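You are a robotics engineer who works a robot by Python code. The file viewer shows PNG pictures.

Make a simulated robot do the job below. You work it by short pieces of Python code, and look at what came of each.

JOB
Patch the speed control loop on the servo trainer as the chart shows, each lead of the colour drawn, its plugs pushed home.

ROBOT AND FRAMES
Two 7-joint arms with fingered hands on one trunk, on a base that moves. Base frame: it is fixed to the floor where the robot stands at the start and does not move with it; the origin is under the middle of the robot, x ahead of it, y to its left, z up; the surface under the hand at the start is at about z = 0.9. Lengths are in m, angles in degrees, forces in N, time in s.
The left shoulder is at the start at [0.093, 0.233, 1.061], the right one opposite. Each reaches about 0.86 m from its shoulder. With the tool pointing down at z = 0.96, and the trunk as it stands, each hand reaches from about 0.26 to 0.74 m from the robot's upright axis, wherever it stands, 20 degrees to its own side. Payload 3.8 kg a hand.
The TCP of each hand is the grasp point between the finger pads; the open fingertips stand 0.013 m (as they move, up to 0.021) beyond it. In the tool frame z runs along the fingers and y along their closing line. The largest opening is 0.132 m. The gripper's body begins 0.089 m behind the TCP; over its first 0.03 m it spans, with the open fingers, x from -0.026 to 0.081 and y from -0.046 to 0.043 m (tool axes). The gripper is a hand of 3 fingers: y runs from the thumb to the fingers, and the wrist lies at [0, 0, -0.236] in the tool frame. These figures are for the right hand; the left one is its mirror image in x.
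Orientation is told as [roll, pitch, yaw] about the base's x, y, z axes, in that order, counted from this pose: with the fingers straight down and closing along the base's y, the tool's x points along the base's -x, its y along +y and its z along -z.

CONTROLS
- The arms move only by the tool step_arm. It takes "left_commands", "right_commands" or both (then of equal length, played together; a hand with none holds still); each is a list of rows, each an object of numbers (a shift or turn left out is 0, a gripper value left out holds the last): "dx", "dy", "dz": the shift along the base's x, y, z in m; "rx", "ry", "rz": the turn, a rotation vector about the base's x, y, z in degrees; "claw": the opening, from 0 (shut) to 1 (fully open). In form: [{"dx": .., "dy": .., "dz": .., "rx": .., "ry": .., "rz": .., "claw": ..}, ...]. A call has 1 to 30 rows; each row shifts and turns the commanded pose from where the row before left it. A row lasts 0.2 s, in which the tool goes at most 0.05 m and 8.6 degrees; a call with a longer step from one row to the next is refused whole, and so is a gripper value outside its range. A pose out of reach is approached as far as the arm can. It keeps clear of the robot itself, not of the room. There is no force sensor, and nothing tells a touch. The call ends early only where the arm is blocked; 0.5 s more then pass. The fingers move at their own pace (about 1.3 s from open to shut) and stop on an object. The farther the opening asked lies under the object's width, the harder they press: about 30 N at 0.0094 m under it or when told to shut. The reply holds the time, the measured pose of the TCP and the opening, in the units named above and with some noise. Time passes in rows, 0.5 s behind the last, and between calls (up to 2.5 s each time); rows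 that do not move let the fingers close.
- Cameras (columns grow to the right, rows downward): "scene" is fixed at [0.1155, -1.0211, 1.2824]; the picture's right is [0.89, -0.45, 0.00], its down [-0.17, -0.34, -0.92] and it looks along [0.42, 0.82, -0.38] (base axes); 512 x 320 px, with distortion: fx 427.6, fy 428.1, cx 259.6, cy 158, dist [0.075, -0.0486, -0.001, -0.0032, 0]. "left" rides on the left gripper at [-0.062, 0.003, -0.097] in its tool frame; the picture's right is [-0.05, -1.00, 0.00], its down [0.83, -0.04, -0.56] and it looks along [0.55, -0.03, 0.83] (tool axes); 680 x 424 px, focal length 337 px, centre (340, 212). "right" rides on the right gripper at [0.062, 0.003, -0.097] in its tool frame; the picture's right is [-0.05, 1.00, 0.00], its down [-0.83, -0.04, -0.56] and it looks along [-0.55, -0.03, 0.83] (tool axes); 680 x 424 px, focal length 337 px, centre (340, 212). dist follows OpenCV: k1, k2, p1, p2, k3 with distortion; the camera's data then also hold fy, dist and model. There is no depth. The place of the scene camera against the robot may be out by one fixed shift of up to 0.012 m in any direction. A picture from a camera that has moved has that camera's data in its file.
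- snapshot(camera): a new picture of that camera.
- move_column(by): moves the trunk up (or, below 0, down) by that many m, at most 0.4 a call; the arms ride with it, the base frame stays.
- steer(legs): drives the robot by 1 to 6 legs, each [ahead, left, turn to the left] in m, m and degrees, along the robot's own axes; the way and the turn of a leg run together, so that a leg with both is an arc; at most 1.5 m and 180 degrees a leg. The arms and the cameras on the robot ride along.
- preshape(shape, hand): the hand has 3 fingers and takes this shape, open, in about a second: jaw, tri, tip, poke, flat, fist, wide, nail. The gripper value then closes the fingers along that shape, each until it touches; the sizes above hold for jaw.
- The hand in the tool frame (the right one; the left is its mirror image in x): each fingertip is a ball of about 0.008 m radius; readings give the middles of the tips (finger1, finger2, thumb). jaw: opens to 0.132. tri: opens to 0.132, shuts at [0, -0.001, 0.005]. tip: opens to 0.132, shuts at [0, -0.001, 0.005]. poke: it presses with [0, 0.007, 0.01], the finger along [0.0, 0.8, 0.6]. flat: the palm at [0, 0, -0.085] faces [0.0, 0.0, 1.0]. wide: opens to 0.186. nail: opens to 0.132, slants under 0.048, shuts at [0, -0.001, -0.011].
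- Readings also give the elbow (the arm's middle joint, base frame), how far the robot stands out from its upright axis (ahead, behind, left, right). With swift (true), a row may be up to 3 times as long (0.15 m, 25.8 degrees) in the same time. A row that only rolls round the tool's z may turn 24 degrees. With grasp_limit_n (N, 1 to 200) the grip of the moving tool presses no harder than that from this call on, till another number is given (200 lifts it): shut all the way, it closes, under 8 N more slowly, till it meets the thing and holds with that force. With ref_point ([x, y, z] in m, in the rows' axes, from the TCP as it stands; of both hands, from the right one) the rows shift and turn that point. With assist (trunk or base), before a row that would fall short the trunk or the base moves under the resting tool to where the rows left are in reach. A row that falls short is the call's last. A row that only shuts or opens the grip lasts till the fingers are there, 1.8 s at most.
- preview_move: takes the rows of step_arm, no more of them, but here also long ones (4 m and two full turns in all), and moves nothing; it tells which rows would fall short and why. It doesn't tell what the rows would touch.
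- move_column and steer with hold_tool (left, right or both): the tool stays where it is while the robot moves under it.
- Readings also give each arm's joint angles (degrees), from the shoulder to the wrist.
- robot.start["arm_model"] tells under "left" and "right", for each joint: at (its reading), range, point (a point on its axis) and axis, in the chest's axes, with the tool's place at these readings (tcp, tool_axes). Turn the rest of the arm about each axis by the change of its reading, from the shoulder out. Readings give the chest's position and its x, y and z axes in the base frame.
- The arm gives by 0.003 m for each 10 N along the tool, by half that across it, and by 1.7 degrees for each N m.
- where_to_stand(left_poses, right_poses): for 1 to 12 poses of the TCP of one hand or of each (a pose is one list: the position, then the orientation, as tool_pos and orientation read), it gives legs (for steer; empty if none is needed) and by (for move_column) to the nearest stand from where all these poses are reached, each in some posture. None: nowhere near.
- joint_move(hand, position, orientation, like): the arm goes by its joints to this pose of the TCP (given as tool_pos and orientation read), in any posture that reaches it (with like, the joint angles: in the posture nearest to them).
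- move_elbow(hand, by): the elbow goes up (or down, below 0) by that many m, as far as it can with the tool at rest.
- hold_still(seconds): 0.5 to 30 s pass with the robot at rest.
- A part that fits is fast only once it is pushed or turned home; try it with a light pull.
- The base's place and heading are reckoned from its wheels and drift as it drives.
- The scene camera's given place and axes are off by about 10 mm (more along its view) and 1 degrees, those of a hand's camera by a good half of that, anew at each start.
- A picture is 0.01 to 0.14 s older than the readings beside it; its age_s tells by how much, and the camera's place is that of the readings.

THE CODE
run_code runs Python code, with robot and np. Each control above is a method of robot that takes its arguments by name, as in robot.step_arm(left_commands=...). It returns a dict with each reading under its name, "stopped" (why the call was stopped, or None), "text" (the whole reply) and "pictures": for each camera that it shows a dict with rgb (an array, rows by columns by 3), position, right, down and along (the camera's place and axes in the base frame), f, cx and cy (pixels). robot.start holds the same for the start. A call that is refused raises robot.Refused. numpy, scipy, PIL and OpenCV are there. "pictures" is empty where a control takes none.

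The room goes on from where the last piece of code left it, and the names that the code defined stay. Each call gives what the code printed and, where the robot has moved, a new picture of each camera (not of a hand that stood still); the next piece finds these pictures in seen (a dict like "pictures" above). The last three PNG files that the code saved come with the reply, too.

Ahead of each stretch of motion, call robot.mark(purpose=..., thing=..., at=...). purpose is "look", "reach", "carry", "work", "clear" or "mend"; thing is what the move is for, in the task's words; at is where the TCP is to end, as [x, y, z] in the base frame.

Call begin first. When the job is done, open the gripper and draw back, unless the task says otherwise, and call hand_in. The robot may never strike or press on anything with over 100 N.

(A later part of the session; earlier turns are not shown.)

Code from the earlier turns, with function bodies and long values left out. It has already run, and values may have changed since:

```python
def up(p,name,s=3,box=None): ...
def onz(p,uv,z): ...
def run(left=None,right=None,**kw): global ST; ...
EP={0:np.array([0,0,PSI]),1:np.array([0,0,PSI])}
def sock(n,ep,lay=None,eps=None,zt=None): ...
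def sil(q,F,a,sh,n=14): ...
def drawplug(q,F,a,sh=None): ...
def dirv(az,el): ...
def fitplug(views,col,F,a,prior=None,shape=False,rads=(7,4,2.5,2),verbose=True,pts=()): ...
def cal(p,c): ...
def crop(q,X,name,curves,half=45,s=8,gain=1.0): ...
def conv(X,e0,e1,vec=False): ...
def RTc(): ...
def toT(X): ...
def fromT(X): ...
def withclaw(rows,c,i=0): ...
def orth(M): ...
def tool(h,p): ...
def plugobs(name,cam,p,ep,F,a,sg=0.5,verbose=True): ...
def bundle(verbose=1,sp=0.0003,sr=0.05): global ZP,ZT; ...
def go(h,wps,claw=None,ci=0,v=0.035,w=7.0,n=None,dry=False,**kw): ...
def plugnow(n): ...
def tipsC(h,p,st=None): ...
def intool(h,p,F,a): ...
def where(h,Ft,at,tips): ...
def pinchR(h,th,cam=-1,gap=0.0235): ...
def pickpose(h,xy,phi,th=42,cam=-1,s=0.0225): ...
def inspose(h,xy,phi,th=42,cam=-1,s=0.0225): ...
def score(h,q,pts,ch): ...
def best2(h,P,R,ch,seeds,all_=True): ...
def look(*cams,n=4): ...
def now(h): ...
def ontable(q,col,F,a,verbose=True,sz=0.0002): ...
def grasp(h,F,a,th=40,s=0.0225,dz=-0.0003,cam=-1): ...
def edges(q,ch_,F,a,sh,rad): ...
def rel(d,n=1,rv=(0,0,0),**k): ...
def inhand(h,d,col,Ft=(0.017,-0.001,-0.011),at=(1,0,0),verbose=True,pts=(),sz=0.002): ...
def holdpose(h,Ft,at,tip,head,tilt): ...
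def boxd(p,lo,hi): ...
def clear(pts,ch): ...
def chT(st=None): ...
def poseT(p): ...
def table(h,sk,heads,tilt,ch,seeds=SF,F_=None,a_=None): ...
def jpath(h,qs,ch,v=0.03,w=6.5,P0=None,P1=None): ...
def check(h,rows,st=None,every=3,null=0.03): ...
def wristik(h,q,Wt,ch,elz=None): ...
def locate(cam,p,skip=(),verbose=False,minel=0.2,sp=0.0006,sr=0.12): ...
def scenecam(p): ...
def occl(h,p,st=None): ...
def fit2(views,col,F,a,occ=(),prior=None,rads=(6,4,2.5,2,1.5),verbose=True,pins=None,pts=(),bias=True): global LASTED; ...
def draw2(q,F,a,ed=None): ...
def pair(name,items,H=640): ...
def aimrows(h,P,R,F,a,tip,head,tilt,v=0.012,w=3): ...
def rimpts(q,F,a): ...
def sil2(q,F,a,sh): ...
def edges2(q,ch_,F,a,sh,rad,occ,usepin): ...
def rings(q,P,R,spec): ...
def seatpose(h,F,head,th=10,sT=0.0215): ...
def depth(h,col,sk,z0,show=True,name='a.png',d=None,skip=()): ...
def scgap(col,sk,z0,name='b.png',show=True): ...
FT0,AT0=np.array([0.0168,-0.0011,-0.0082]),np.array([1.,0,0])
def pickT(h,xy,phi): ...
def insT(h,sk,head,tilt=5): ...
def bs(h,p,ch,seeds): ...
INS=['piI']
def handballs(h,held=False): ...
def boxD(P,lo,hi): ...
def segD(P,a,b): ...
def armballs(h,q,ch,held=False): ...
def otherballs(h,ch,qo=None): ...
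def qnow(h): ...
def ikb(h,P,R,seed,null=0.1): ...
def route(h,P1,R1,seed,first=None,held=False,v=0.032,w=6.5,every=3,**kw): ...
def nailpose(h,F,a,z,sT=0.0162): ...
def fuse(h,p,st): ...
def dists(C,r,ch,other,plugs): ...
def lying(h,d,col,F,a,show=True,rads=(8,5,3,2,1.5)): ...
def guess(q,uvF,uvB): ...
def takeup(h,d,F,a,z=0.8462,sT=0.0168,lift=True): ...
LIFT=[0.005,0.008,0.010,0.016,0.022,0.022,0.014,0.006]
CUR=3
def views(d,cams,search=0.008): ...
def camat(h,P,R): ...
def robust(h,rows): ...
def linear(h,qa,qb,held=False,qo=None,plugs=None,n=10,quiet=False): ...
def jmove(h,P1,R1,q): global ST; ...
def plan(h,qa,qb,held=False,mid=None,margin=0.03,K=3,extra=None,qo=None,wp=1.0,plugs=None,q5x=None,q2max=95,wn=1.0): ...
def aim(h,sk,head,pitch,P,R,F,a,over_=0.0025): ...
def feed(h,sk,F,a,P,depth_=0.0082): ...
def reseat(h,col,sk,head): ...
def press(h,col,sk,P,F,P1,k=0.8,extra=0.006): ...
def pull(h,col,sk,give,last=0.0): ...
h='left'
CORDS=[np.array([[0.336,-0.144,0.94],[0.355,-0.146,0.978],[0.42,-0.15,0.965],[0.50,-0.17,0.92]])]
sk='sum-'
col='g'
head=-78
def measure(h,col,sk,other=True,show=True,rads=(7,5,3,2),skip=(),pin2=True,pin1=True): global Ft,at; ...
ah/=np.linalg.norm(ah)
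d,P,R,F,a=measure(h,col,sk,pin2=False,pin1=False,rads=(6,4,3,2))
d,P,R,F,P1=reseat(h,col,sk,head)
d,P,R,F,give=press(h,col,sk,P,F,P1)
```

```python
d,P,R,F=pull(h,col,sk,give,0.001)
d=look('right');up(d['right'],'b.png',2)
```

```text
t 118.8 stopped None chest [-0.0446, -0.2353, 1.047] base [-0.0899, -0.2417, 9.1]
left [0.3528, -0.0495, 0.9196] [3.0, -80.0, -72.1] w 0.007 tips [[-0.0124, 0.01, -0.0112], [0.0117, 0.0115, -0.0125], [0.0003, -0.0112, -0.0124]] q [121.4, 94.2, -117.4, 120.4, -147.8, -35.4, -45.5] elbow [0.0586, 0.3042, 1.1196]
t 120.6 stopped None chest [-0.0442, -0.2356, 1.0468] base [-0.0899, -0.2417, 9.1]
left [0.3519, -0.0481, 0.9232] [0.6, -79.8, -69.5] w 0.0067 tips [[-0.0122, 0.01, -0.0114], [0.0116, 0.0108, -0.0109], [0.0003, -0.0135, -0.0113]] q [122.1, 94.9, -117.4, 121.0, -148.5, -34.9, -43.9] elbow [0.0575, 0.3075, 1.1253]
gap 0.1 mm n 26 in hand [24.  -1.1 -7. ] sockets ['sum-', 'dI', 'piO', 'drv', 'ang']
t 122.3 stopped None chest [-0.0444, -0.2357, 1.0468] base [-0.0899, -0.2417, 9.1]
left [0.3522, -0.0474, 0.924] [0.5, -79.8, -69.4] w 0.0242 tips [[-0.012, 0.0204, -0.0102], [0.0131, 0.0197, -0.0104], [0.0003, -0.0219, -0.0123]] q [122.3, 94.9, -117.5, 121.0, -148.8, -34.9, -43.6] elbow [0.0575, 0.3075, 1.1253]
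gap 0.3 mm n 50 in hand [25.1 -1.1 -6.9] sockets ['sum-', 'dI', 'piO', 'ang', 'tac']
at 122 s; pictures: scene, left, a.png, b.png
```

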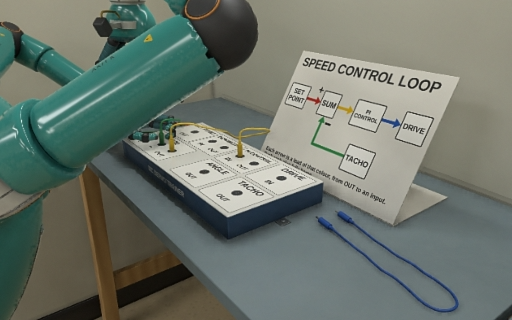

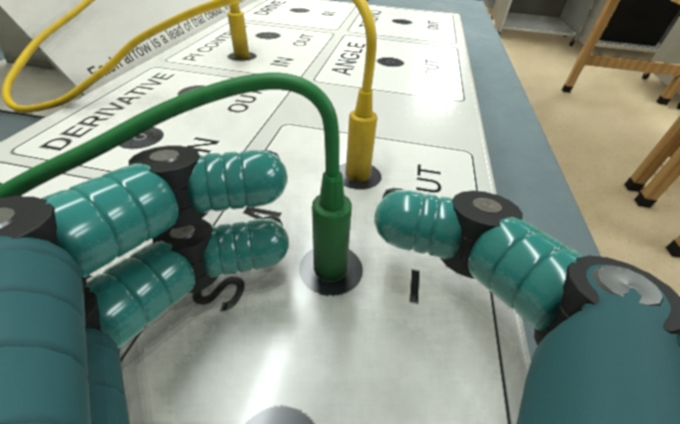

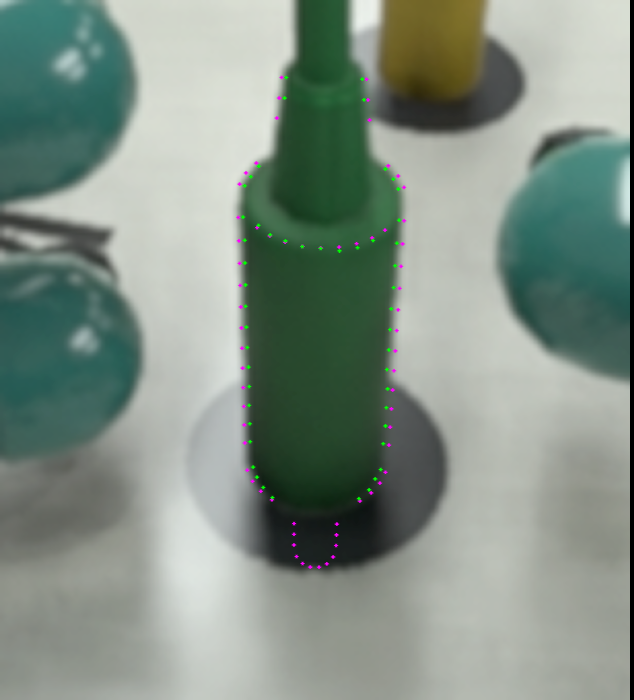

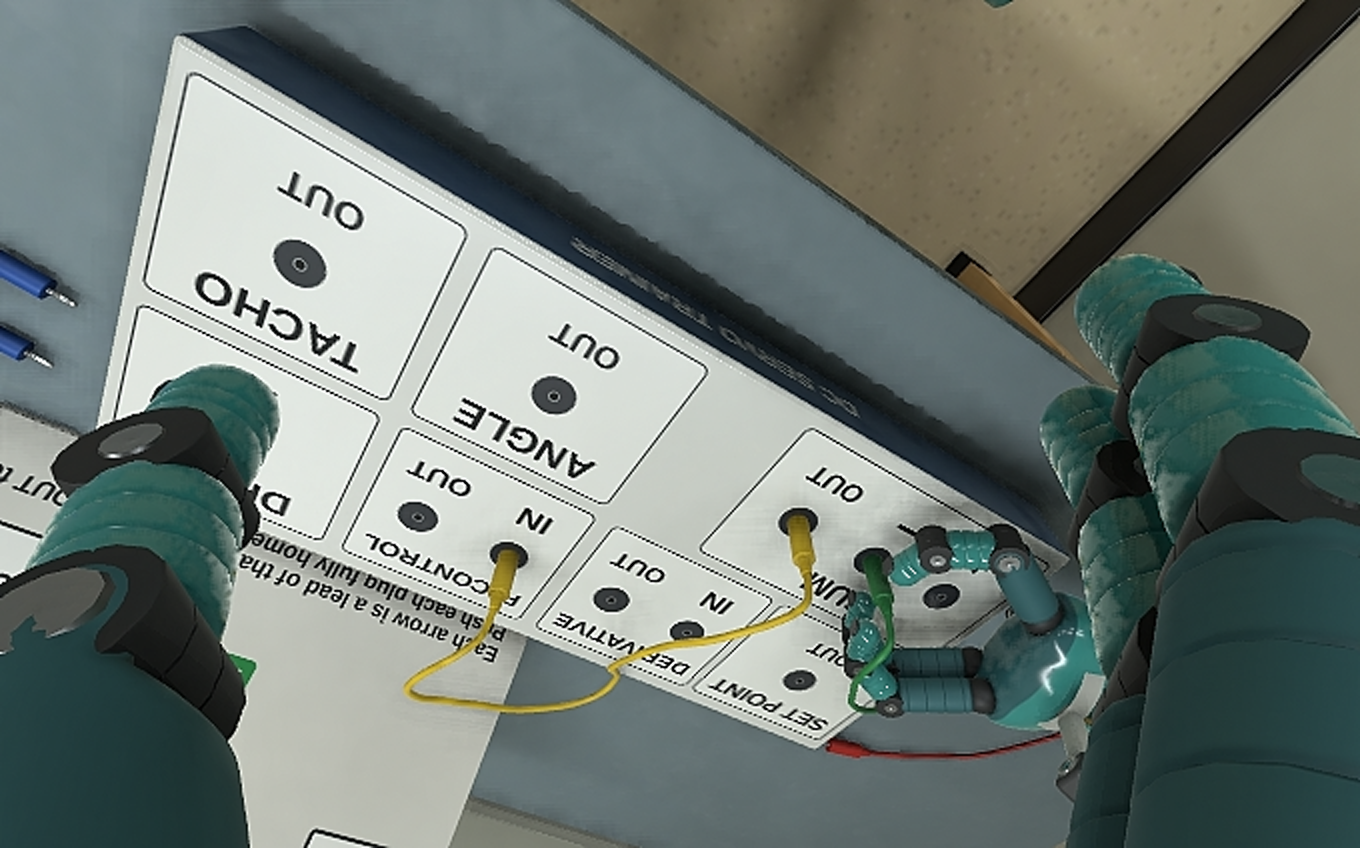

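```python
INS.append('sum-')
d=look('left','right');qL=locate('left',d['left'],skip=INS)[0];qR=locate('right',d['right'],skip=INS)[0]
def rayd(q,uv):
    v=q['along']+q['right']*(uv[0]-q['cx'])/q['f']+q['down']*(uv[1]-q['cy'])/q['f'];return v/np.linalg.norm(v)
def match(qa,ua,qb,ub):
    ub=np.array(ub,float);t=np.linspace(0,len(ub)-1,200);U=np.array([np.interp(t,range(len(ub)),ub[:,k]) for k in(0,1)]).T;out=[]
    for u in ua:
        r=rayd(qa,u);best=None
        for w in U:
            s=rayd(qb,w);x=np.linalg.lstsq(np.c_[r,-s],qb['position']-qa['position'],rcond=None)[0];A_=qa['position']+r*x[0];e=np.linalg.norm(A_-qb['position']-s*x[1])
            if best is None or e<best[0]: best=(e,A_)
        out.append(toT(best[1]));print(u,out[-1].round(3),'%.1f mm'%(best[0]*1000))
    return np.array(out)
C=match(qL,[(330,150),(310,92),(270,79),(200,100),(100,150),(5,190)],qR,np.array([(885,620),(891,635),(883,660),(866,675),(853,692),(857,708),(875,713)])/2)
for hd in(-40,-50,-60,-70,-80):
    s,q,el=best2('left',*insT('left','tac',hd),chT(),[[128,80,-120,117,-130,-38,-58],[110,50,-120,100,-130,-50,-58]]);print(hd,round(s,2),q.round(),np.round(el,2))
```

```text
(330, 150) [ 0.338 -0.089  0.947] 0.0 mm
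(310, 92) [ 0.343 -0.09   0.961] 0.0 mm
(270, 79) [ 0.352 -0.089  0.964] 0.2 mm
(200, 100) [ 0.367 -0.083  0.959] 0.1 mm
(100, 150) [ 0.387 -0.07   0.95 ] 0.0 mm
(5, 190) [ 0.4   -0.056  0.946] 0.1 mm
-40 26.41 [ 142.   17. -116.  118.    1.  -82. -135.] [ 0.26 -0.09  1.16]
-50 25.44 [ 143.   21. -120.  119.  -11.  -72. -130.] [ 0.26 -0.06  1.17]
-60 26.74 [ 140.   28. -120.  117.  -25.  -60. -128.] [ 0.27 -0.02  1.16]
-70 30.22 [ 131.   36. -113.  114.  -39.  -44. -128.] [0.28 0.03 1.12]
-80 31.61 [ 132.   37. -115.  108.  -62.  -35. -107.] [0.28 0.04 1.13]
at 122 s; pictures: none, as the robot has not moved
```

```python
CORDS=CORDS[:1]+[np.array([[0.336,-0.088,0.94],[0.352,-0.089,0.964],[0.40,-0.056,0.946],[0.43,0.0,0.92],[0.45,0.06,0.87]])]
P,R=now(h);F,a=plugnow('g1');Hh,RH=nailpose(h,F,a,0.99)
first=(P-R[:,2]*0.05+[0,0,0.02],R)
rows=route(h,Hh,RH,[130,80,-100,95,-70,85,-60],first=first,every=4,extra=lambda t,P,R:[max(0,min(0.95+0.2*t,1.0)-P[2])/0.01,max(0,-0.05+0.16*t-P[1])/0.006])
robust(h,rows)
print(np.cumsum([R.T@np.array([x['dx'],x['dy'],x['dz']]) for x in rows[:5]],0).round(3))
```

```text
clearance cm {'wall': 9.3, 'table': 10.9, 'trainer': 6.1, 'chart': 26.2, 'trunk': 25.1, 'plugs': 3.1, 'other': 25.4} end [ 153  110 -107   98  -74  104  -61] cost 12
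1 [ 123   97 -118  121 -151  -36  -41] tcp [ 0.34 -0.09  0.93] el [0.1  0.3  1.13] wr [0.29 0.14 0.97] e0.000 m13 [0.11, 0.12, 0.28]
5 [ 129  108 -117  122 -151  -31  -32] tcp [ 0.37 -0.03  0.98] el [0.04 0.32 1.13] wr [0.27 0.18 1.01] e0.000 m12 [0.09, 0.15, 0.29]
9 [ 132  109 -111  127 -132    0  -36] tcp [ 0.43 -0.    1.  ] el [0.03 0.32 1.13] wr [0.26 0.15 1.06] e0.000 m17 [0.09, 0.18, 0.27]
13 [ 140  107 -105  131 -120   37  -40] tcp [0.45 0.04 1.  ] el [0.04 0.32 1.15] wr [0.25 0.11 1.12] e0.000 m13 [0.1, 0.23, 0.25]
17 [ 146  103 -100  127 -105   70  -44] tcp [0.42 0.1  1.01] el [0.06 0.31 1.16] wr [0.26 0.09 1.18] e0.000 m16 [0.11, 0.26, 0.25]
21 [148 103 -97 115 -88  92 -51] tcp [0.37 0.17 1.01] el [0.06 0.3  1.17] wr [0.29 0.12 1.23] e0.000 m21 [0.11, 0.26, 0.3]
25 [145 109 -98 100 -74 103 -60] tcp [0.31 0.25 0.99] el [0.03 0.32 1.15] wr [0.31 0.24 1.23] e0.000 m12 [0.1, 0.27, 0.33]
26 [144 110 -98  98 -73 104 -61] tcp [0.31 0.25 0.99] el [0.03 0.32 1.15] wr [0.31 0.25 1.23] e0.000 m11 [0.1, 0.27, 0.33]
26 rows; every row is in reach
   variant ends [ 153  110 -107   98  -74  104  -61] elbow [0.02 0.32 1.15]
   variant ends [135 110 -88  98 -73 104 -61] elbow [0.03 0.32 1.15]
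   variant ends [ 150  110 -104   98  -74  104  -61] elbow [0.02 0.32 1.15]
   variant ends [143 110 -97  98 -73 104 -61] elbow [0.03 0.32 1.15]
[[-0.005  0.002 -0.01 ]
 [-0.013  0.002 -0.032]
 [-0.023  0.005 -0.06 ]
 [-0.037  0.026 -0.067]
 [-0.048  0.047 -0.07 ]]
at 122 s; pictures: scene
```

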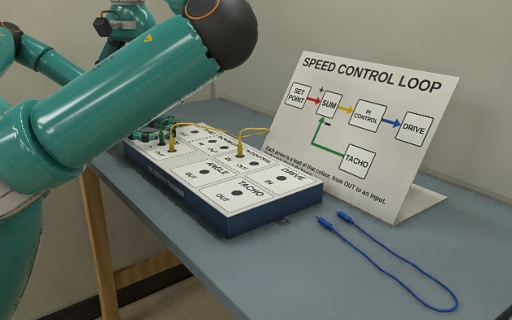

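```python
robot.mark(purpose='reach',thing='green lead, second plug',at=Hh.tolist())
run(left=withclaw(rows,0.16,8),grasp_limit_n=200)
d=look(h,'right','scene');up(d[h],'b.png',2);up(d['right'],'c.png',2)
```

```text
t 127.9 stopped None chest [-0.0443, -0.2357, 1.0463] base [-0.0899, -0.2417, 9.1]
left [0.2624, 0.2938, 0.9891] [0.2, -0.1, 19.6] w 0.0203 tips [[-0.0123, 0.0193, -0.0105], [0.0119, 0.0182, -0.011], [0.0, -0.0207, -0.0122]] q [131.3, 109.6, -84.7, 98.4, -73.0, 104.0, -60.7] elbow [-0.0269, 0.3155, 1.1433]
at 128 s; pictures: scene, left, b.png, c.png
```

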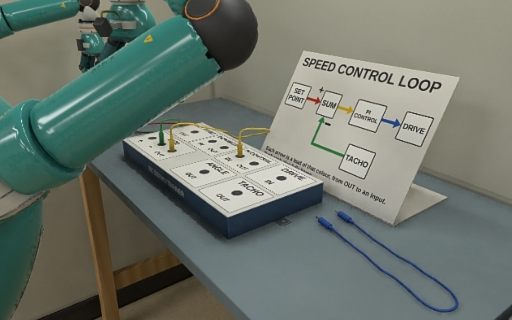

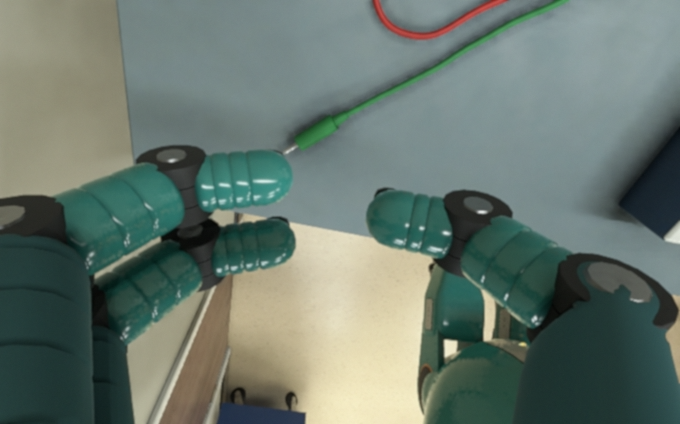

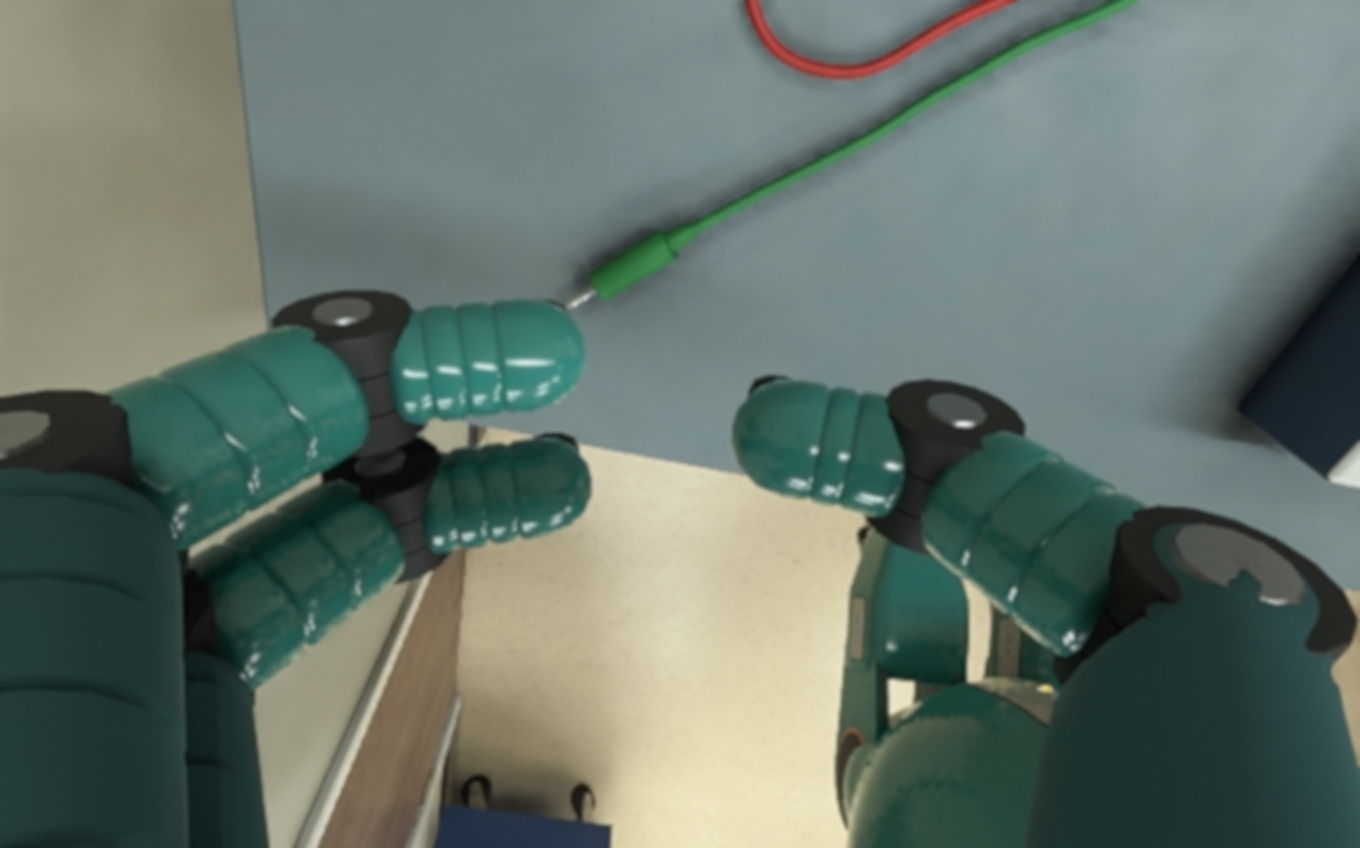

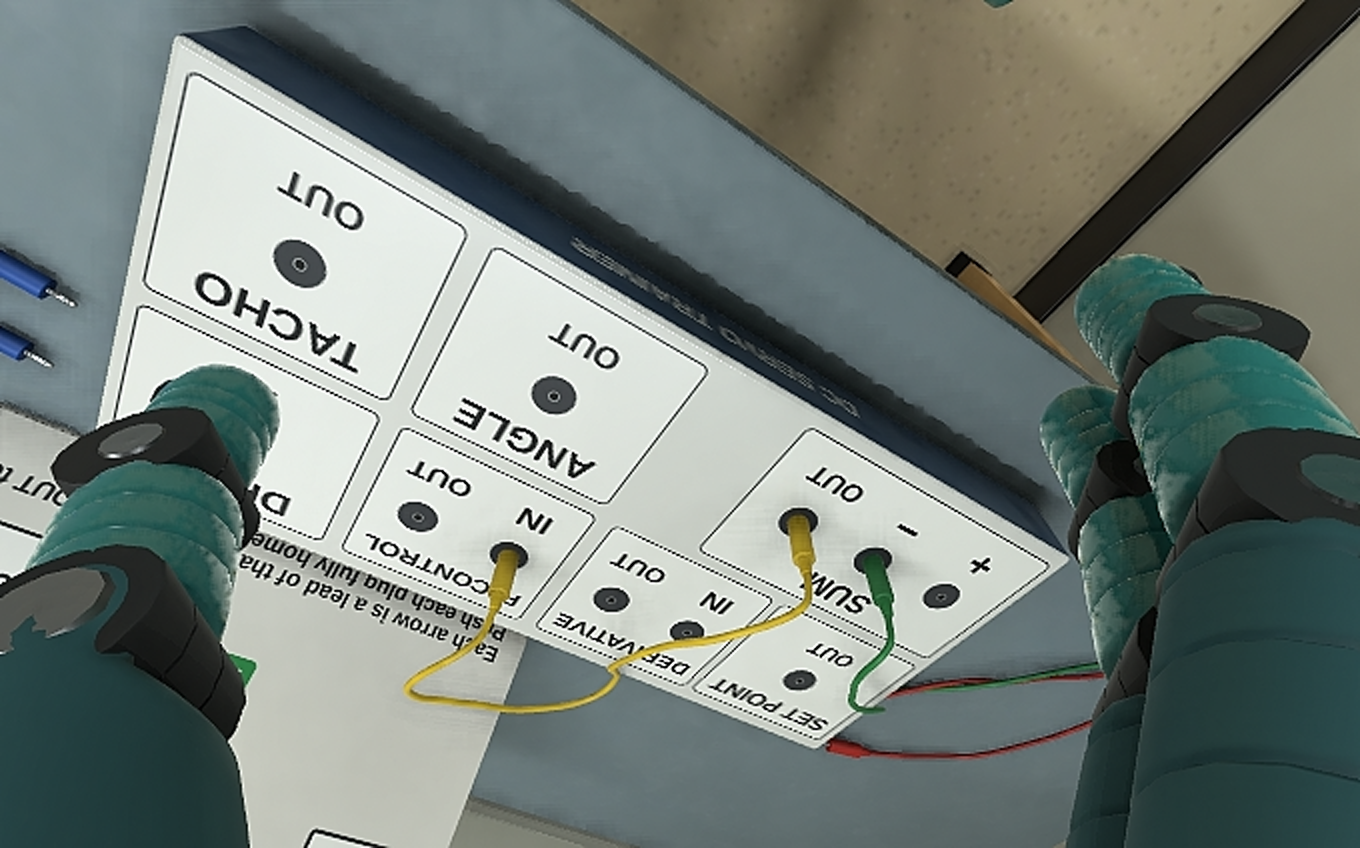

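```python
q=cal(d[h],h)
F,a=lying(h,d,'g',*guess(q,(298,143),(334,123)))
print(toT(F),np.degrees(np.arctan2(a[1],a[0])-EP[CUR][2]))
G,RG=nailpose(h,F,a,0.8585)
rows=go(h,[(G+[0,0,.035],RG),(G,RG)],v=0.02,w=9,dry=True);check(h,rows);print(robot.preview_move(left_commands=rows)['text'][:200])
for nm,uv in (('r2 back',(866,750)),('r2 front',(830,747)),('r1 last seen',(892,693)),('cross',(985,680)),('g appears',(930,690))): print(nm,toT(onz(cal(d['right'],'right'),np.array(uv)/2,0.855)).round(3))
```

```text
plug F [0.2222 0.3046 0.8572] az 144.4 n 48 in tool [ 35.6  23.1 132. ] [0.57  0.822 0.002]
[0.2672 0.2713 0.8572] 135.03503242000284
1 [131 110 -85  99 -73 103 -64] tcp [0.3  0.25 0.98] el [0.02 0.32 1.14] wr [0.3  0.25 1.22] e0.000 m12 [0.09, 0.26, 0.33]
4 [127 114 -88 105 -74  96 -88] tcp [0.29 0.26 0.94] el [0.   0.32 1.14] wr [0.29 0.26 1.18] e0.000 m18 [0.09, 0.26, 0.33]
7 [ 123  116  -92  109  -76   88 -114] tcp [0.28 0.26 0.9 ] el [-0.01  0.33  1.14] wr [0.28 0.26 1.13] e0.000 m26 [0.09, 0.23, 0.33]
10 [ 120  116  -96  111  -77   81 -116] tcp [0.28 0.26 0.86] el [-0.01  0.33  1.13] wr [0.28 0.26 1.1 ] e0.000 m30 [0.09, 0.21, 0.33]
every row is in reach
left fingertips at the last pose, as now bent (base frame): [[0.257, 0.305, 0.87], [0.237, 0.318, 0.87], [0.224, 0.28, 0.871]]
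r2 back [0.541 0.105 0.855]
r2 front [0.555 0.076 0.855]
r1 last seen [0.468 0.068 0.855]
cross [0.415 0.118 0.855]
g appears [0.448 0.091 0.855]
at 128 s; pictures: scene, a.png
```

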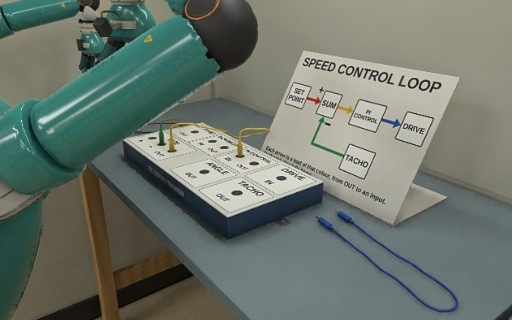

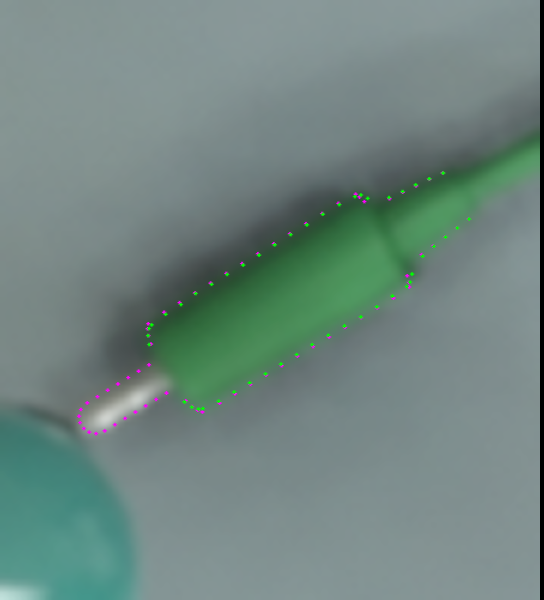

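```python
robot.mark(purpose='reach',thing='green lead, second plug',at=G.tolist())
go(h,[(G+[0,0,.035],RG),(G,RG)],v=0.018,w=9)
d=look(h);F,a=lying(h,d,'g',F,a)
```

```text
t 130.4 stopped None chest [-0.0443, -0.2357, 1.0463] base [-0.0899, -0.2417, 9.1]
left [0.2368, 0.2976, 0.8574] [0.0, 0.1, -35.6] w 0.0203 tips [[-0.0123, 0.0193, -0.0105], [0.0119, 0.0182, -0.011], [0.0, -0.0207, -0.0122]] q [116.4, 116.0, -92.5, 110.5, -76.9, 81.0, -116.4] elbow [-0.0598, 0.3132, 1.1331]
  off target mm [ 1.1  1.1 -0.2] deg [ 0.05  0.07 -0.02]
plug F [0.223  0.3037 0.8572] az 144.5 n 46 in tool [15.3 -2.8  1.1] [ 1.    -0.001  0.001]
at 130 s; pictures: scene, left, a.png
```

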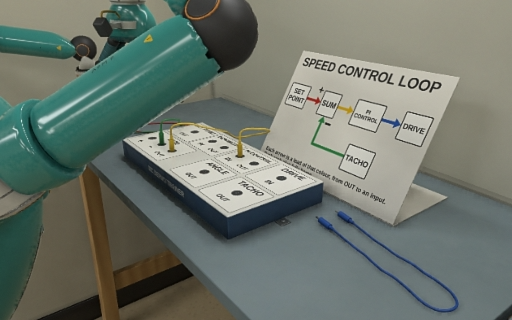

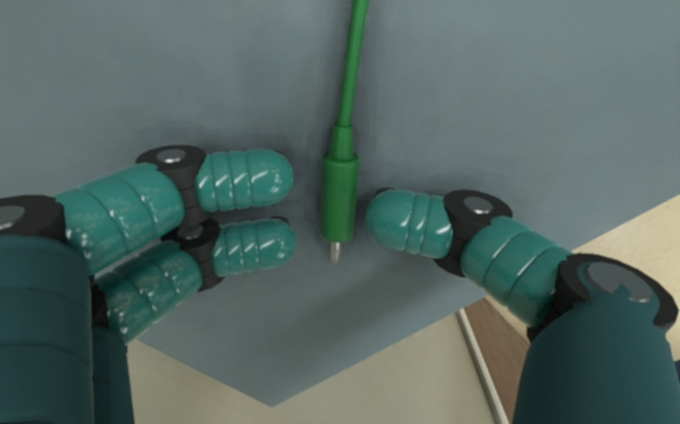

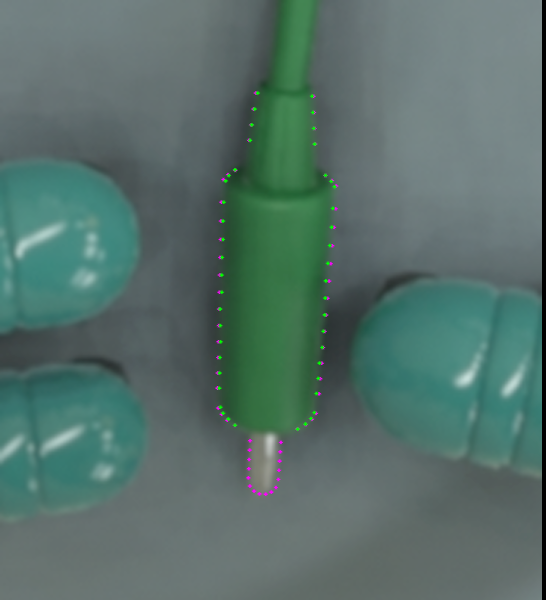

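```python
d1=takeup(h,d,F,a,sT=0.0162)
```

```text
t 131.3 stopped None chest [-0.0443, -0.2357, 1.0463] base [-0.0899, -0.2417, 9.1]
left [0.2361, 0.2945, 0.847] [0.0, 0.1, -35.6] w 0.0203 tips [[-0.0123, 0.0193, -0.0105], [0.0119, 0.0182, -0.011], [0.0, -0.0207, -0.0122]] q [115.2, 115.8, -93.3, 111.3, -77.6, 78.9, -115.8] elbow [-0.0599, 0.3152, 1.133]
t 132.0 stopped None chest [-0.0443, -0.2358, 1.0463] base [-0.0899, -0.2417, 9.1]
left [0.2362, 0.2945, 0.8473] [0.0, 0.1, -35.6] w 0.0099 tips [[-0.0115, 0.0121, -0.0098], [0.012, 0.0126, -0.0113], [0.0, -0.0142, -0.0105]] q [115.2, 115.8, -93.3, 111.3, -77.6, 78.9, -115.8] elbow [-0.0599, 0.3152, 1.133]
at 132 s; pictures: scene, left, b.png
```

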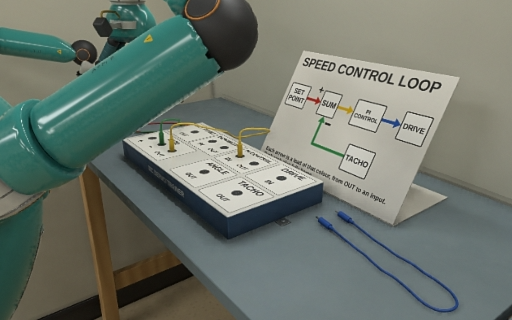

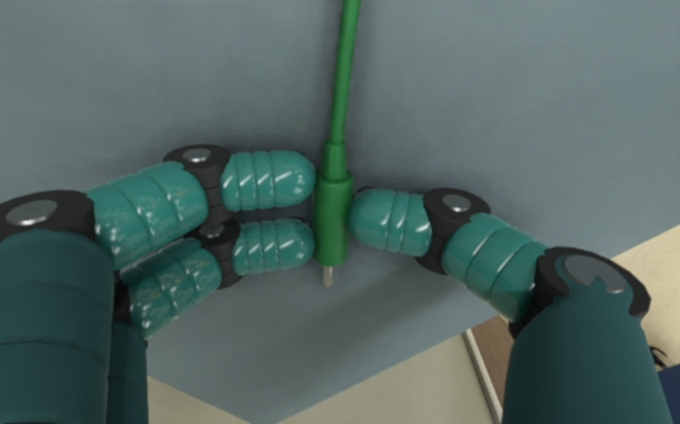

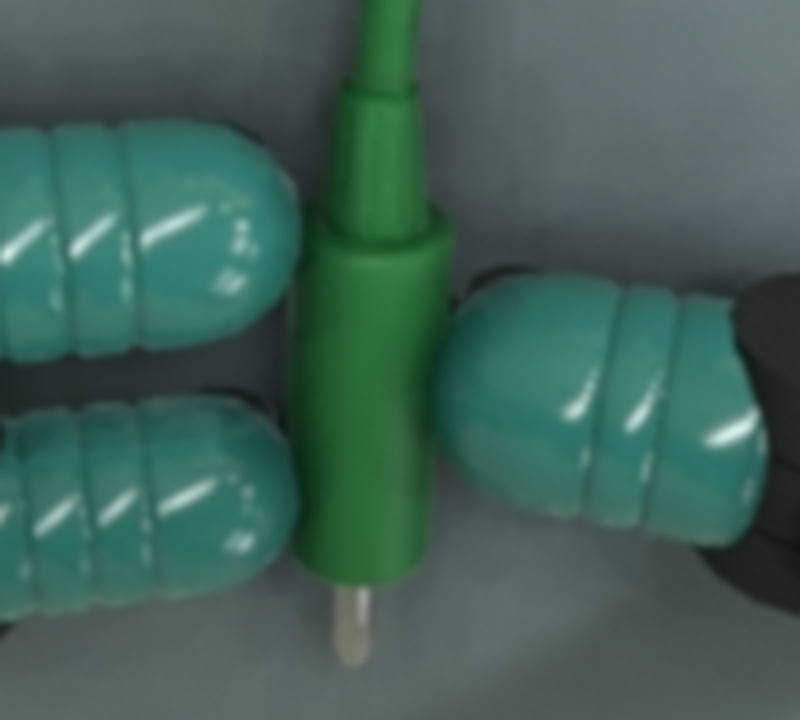

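```python
sk='tac';head=-62
Ft,at=FT0-[0.0006,0,0],AT0.copy()
Hh,RH=holdpose(h,Ft,at,sock(sk,CUR)+[0,0,0.018],head,5)
robot.mark(purpose='carry',thing='green plug to TACHO OUT',at=Hh.tolist())
run(left=[{'dz':z} for z in LIFT])
d=look(h,'right');up(d[h],'b.png',4,(240,120,440,300))
print('right cam T',toT(d['right']['position']).round(3))
CORDS=[CORDS[0],np.array([[0.336,-0.088,0.94],[0.336,-0.088,0.965]])]
def ex(t,P,R): return [max(0,0.945+0.06*np.sin(np.pi*t)**0.6-P[2])/0.01 if 0<t<1 else 0,max(0,P[0]-0.36)/0.02]
rows=route(h,Hh,RH,[140,28,-120,117,-25,-60,-128],held=True,v=0.028,w=6,every=3,extra=ex,mid=[125,80,-105,125,-125,-10,-60],K=4)
robust(h,rows)
```

```text
t 134.0 stopped None chest [-0.0443, -0.2357, 1.0463] base [-0.09, -0.2417, 9.1]
left [0.2349, 0.2951, 0.9498] [0.0, 0.0, -35.6] w 0.0077 tips [[-0.0124, 0.0111, -0.0104], [0.0119, 0.0113, -0.0108], [-0.0004, -0.0138, -0.0123]] q [120.5, 116.1, -80.5, 106.4, -72.4, 96.9, -116.4] elbow [-0.0608, 0.3148, 1.1408]
right cam T [ 0.151 -0.345  1.192]
  clearance cm {'wall': 8.8, 'table': 6.9, 'trainer': 3.0, 'chart': 22.3, 'trunk': 12.1, 'plugs': 2.8, 'other': 6.5} end [ 126   37 -102  119  -20  -49 -149] cost 40
1 [ 121  116  -80  108  -73   95 -115] tcp [0.28 0.25 0.95] el [-0.01  0.33  1.14] wr [0.28 0.25 1.19] e0.000 m19 [0.09, 0.27, 0.33]
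4 [ 123  118  -78  119  -77   81 -106] tcp [0.32 0.19 0.97] el [-0.02  0.33  1.14] wr [0.25 0.2  1.19] e0.000 m24 [0.09, 0.27, 0.3]
7 [124 118 -77 130 -83  64 -98] tcp [0.35 0.12 0.99] el [-0.02  0.33  1.14] wr [0.22 0.15 1.18] e0.000 m13 [0.09, 0.27, 0.27]
10 [123 118 -79 136 -94  45 -93] tcp [0.38 0.06 1.01] el [-0.02  0.33  1.14] wr [0.2  0.13 1.16] e0.000 m7 [0.09, 0.26, 0.24]
13 [ 121  116  -82  138 -107   26  -92] tcp [0.39 0.01 1.03] el [-0.01  0.33  1.14] wr [0.21 0.12 1.13] e0.000 m6 [0.09, 0.24, 0.23]
16 [ 118  112  -86  136 -119    7  -92] tcp [ 0.39 -0.04  1.04] el [0.01 0.32 1.14] wr [0.23 0.12 1.1 ] e0.000 m7 [0.09, 0.21, 0.23]
19 [ 115  106  -88  134 -125  -10  -97] tcp [ 0.37 -0.1   1.05] el [0.05 0.32 1.13] wr [0.25 0.11 1.07] e0.000 m9 [0.1, 0.19, 0.23]
22 [ 111   97  -88  132 -126  -24 -100] tcp [ 0.33 -0.15  1.05] el [0.1  0.3  1.12] wr [0.27 0.07 1.04] e0.000 m12 [0.11, 0.16, 0.22]
25 [ 106   84  -85  131 -112  -30 -106] tcp [ 0.31 -0.21  1.06] el [0.15 0.28 1.09] wr [0.27 0.02 1.01] e0.000 m13 [0.14, 0.12, 0.2]
28 [ 102   73  -82  131  -93  -30 -112] tcp [ 0.3  -0.26  1.05] el [0.2  0.24 1.05] wr [ 0.26 -0.04  0.98] e0.000 m13 [0.17, 0.07, 0.17]
31 [ 102   62  -83  131  -69  -31 -122] tcp [ 0.3  -0.31  1.03] el [0.23 0.2  1.03] wr [ 0.24 -0.09  0.97] e0.000 m13 [0.22, 0.04, 0.13]
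34 [ 112   49  -91  127  -42  -39 -136] tcp [ 0.31 -0.38  0.99] el [0.27 0.12 1.04] wr [ 0.23 -0.16  0.96] e0.000 m17 [0.29, 0.04, 0.11]
37 [ 124   38 -101  119  -22  -48 -148] tcp [ 0.34 -0.43  0.95] el [0.28 0.05 1.09] wr [ 0.23 -0.22  0.97] e0.000 m23 [0.37, 0.06, 0.1]
38 [ 126   37 -102  119  -20  -49 -149] tcp [ 0.34 -0.43  0.95] el [0.28 0.04 1.1 ] wr [ 0.23 -0.22  0.97] e0.000 m22 [0.38, 0.07, 0.1]
38 rows; every row is in reach
   variant ends [ 126   37 -102  119  -20  -49 -150] elbow [0.28 0.04 1.1 ]
   variant ends [ 127   37 -103  119  -21  -49 -148] elbow [0.28 0.04 1.11]
   variant ends [ 128   36 -104  119  -21  -50 -146] elbow [0.28 0.03 1.11]
   variant ends [ 123   37  -99  119  -19  -48 -153] elbow [0.28 0.05 1.09]
at 134 s; pictures: scene, left, b.png
```

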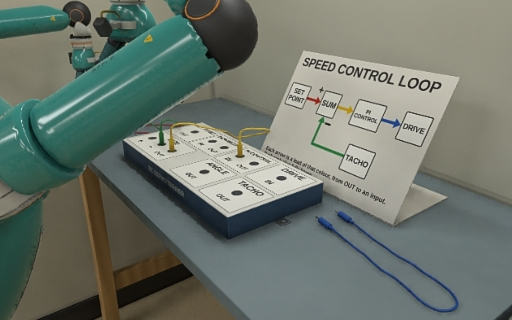

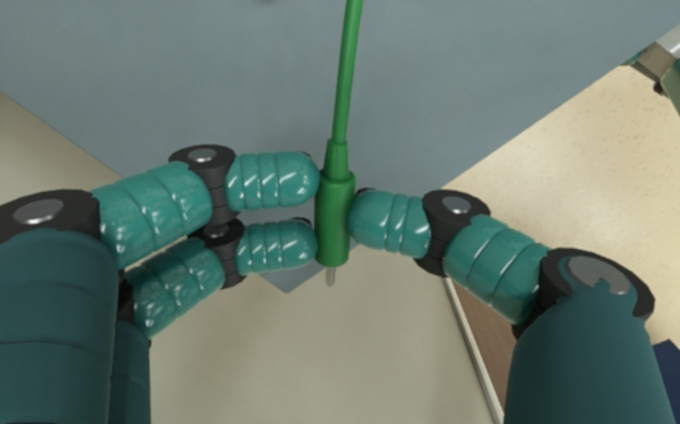

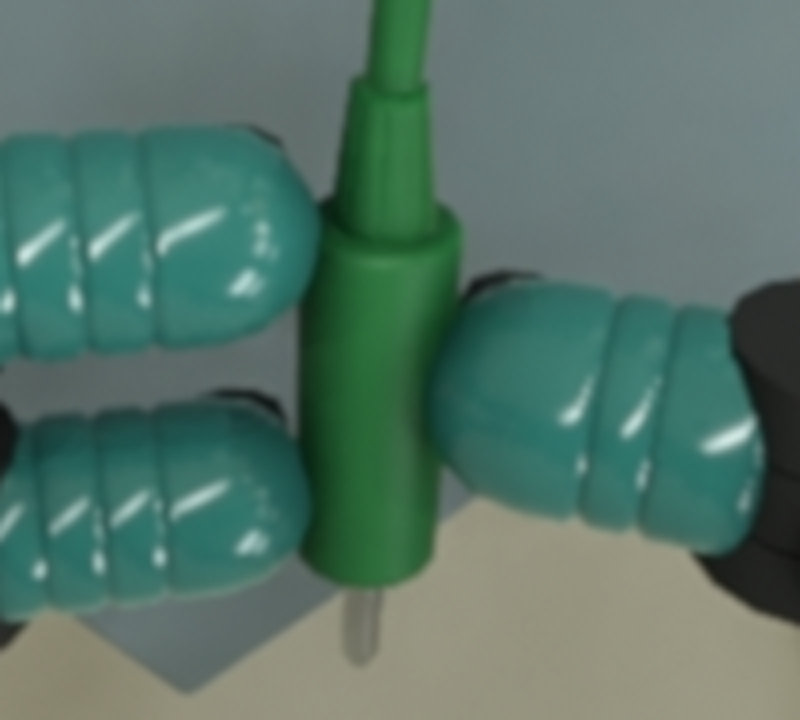

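```python
def ex(t,P,R):
    W=P-0.236*R[:,2]
    return [max(0,0.945+0.06*np.sin(np.pi*t)**0.6-P[2])/0.01 if 0<t<1 else 0,max(0,P[0]-0.37)/0.03,max(0,min(1.01,0.965+0.35*(1-t))-W[2])/0.004,max(0,P[2]-1.035)/0.01]
rows=route(h,Hh,RH,[140,28,-120,117,-25,-60,-128],held=True,v=0.028,w=6,every=3,extra=ex,mid=[128,80,-105,125,-125,-10,-70],K=4,margin=0.04)
robust(h,rows)
```

```text
clearance cm {'wall': 8.8, 'table': 10.8, 'trainer': 6.1, 'chart': 23.8, 'trunk': 13.3, 'plugs': 3.8, 'other': 4.6} end [ 132   35 -109  119  -23  -51 -140] cost 42
1 [ 121  116  -80  108  -73   95 -116] tcp [0.28 0.25 0.95] el [-0.01  0.33  1.14] wr [0.28 0.25 1.19] e0.000 m19 [0.09, 0.27, 0.33]
4 [ 123  118  -78  118  -78   82 -110] tcp [0.32 0.21 0.97] el [-0.02  0.33  1.14] wr [0.25 0.21 1.19] e0.000 m25 [0.09, 0.27, 0.31]
7 [ 124  119  -77  128  -85   67 -103] tcp [0.35 0.15 0.99] el [-0.03  0.33  1.14] wr [0.22 0.17 1.19] e0.000 m16 [0.09, 0.28, 0.28]
10 [124 118 -79 133 -96  49 -96] tcp [0.39 0.09 1.02] el [-0.02  0.33  1.14] wr [0.21 0.14 1.17] e0.000 m10 [0.09, 0.26, 0.25]
13 [ 121  116  -83  135 -110   27  -89] tcp [0.41 0.04 1.03] el [-0.01  0.33  1.14] wr [0.22 0.14 1.13] e0.000 m9 [0.09, 0.24, 0.24]
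16 [ 119  114  -90  134 -125    5  -80] tcp [ 0.4  -0.01  1.04] el [0.   0.33 1.14] wr [0.23 0.14 1.09] e0.000 m9 [0.09, 0.21, 0.24]
19 [ 123  109  -99  134 -126  -12  -81] tcp [ 0.37 -0.07  1.04] el [0.03 0.32 1.13] wr [0.24 0.12 1.06] e0.000 m10 [0.09, 0.19, 0.24]
22 [ 119   99 -100  133 -120  -24  -84] tcp [ 0.33 -0.14  1.04] el [0.09 0.31 1.13] wr [0.26 0.08 1.03] e0.000 m10 [0.11, 0.16, 0.22]
25 [ 115   84  -95  132 -104  -30  -91] tcp [ 0.31 -0.22  1.05] el [0.16 0.27 1.11] wr [0.27 0.01 1.01] e0.000 m11 [0.15, 0.12, 0.19]
28 [ 116   70  -92  131  -79  -26 -106] tcp [ 0.3  -0.3   1.04] el [0.22 0.21 1.1 ] wr [ 0.26 -0.07  1.01] e0.000 m12 [0.2, 0.09, 0.15]
31 [ 124   54  -98  127  -52  -31 -121] tcp [ 0.29 -0.38  1.02] el [0.26 0.13 1.11] wr [ 0.25 -0.15  1.  ] e0.000 m17 [0.28, 0.09, 0.12]
34 [ 131   39 -107  120  -29  -46 -135] tcp [ 0.33 -0.43  0.97] el [0.28 0.05 1.13] wr [ 0.23 -0.21  0.98] e0.000 m23 [0.37, 0.08, 0.11]
36 [ 133   35 -110  118  -23  -52 -139] tcp [ 0.34 -0.43  0.95] el [0.28 0.02 1.14] wr [ 0.23 -0.22  0.97] e0.000 m25 [0.4, 0.08, 0.1]
36 rows; every row is in reach
   variant ends [ 133   35 -109  118  -22  -51 -140] elbow [0.28 0.02 1.13]
   variant ends [ 133   35 -109  118  -23  -51 -140] elbow [0.28 0.02 1.13]
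   variant ends [ 133   35 -109  118  -23  -52 -140] elbow [0.28 0.02 1.13]
   variant ends [ 134   35 -110  118  -23  -52 -139] elbow [0.28 0.02 1.14]
at 134 s; pictures: scene
```

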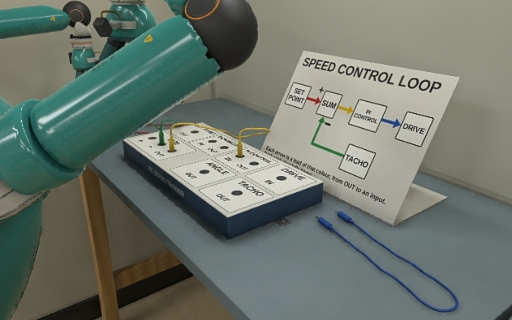

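```python
def sc(x,k): return {a:b*k for a,b in x.items() if a!='claw'}
def split(rows,i): return rows[:i]+[sc(rows[i],0.65),sc(rows[i],0.35)],[sc(rows[i+1],0.35),sc(rows[i+1],0.65)]+rows[i+2:]
rA,rB=split(rows,25)
run(left=rA)
d=look(h,'right','scene');up(d[h],'b.png',2);up(d['right'],'c.png',2);up(d['scene'],'a.png',5,(80,60,300,220))
```

```text
t 139.8 stopped None chest [-0.0447, -0.237, 1.0442] base [-0.0899, -0.2417, 9.1]
left [0.3449, -0.1982, 1.0478] [139.5, -76.3, 150.8] w 0.0062 tips [[-0.0124, 0.0111, -0.0104], [0.0119, 0.0113, -0.0108], [0.0001, -0.0135, -0.0106]] q [107.6, 79.4, -84.7, 132.2, -98.1, -25.0, -94.3] elbow [0.1331, 0.2797, 1.0824]
at 140 s; pictures: scene, left, b.png, c.png, a.png
```

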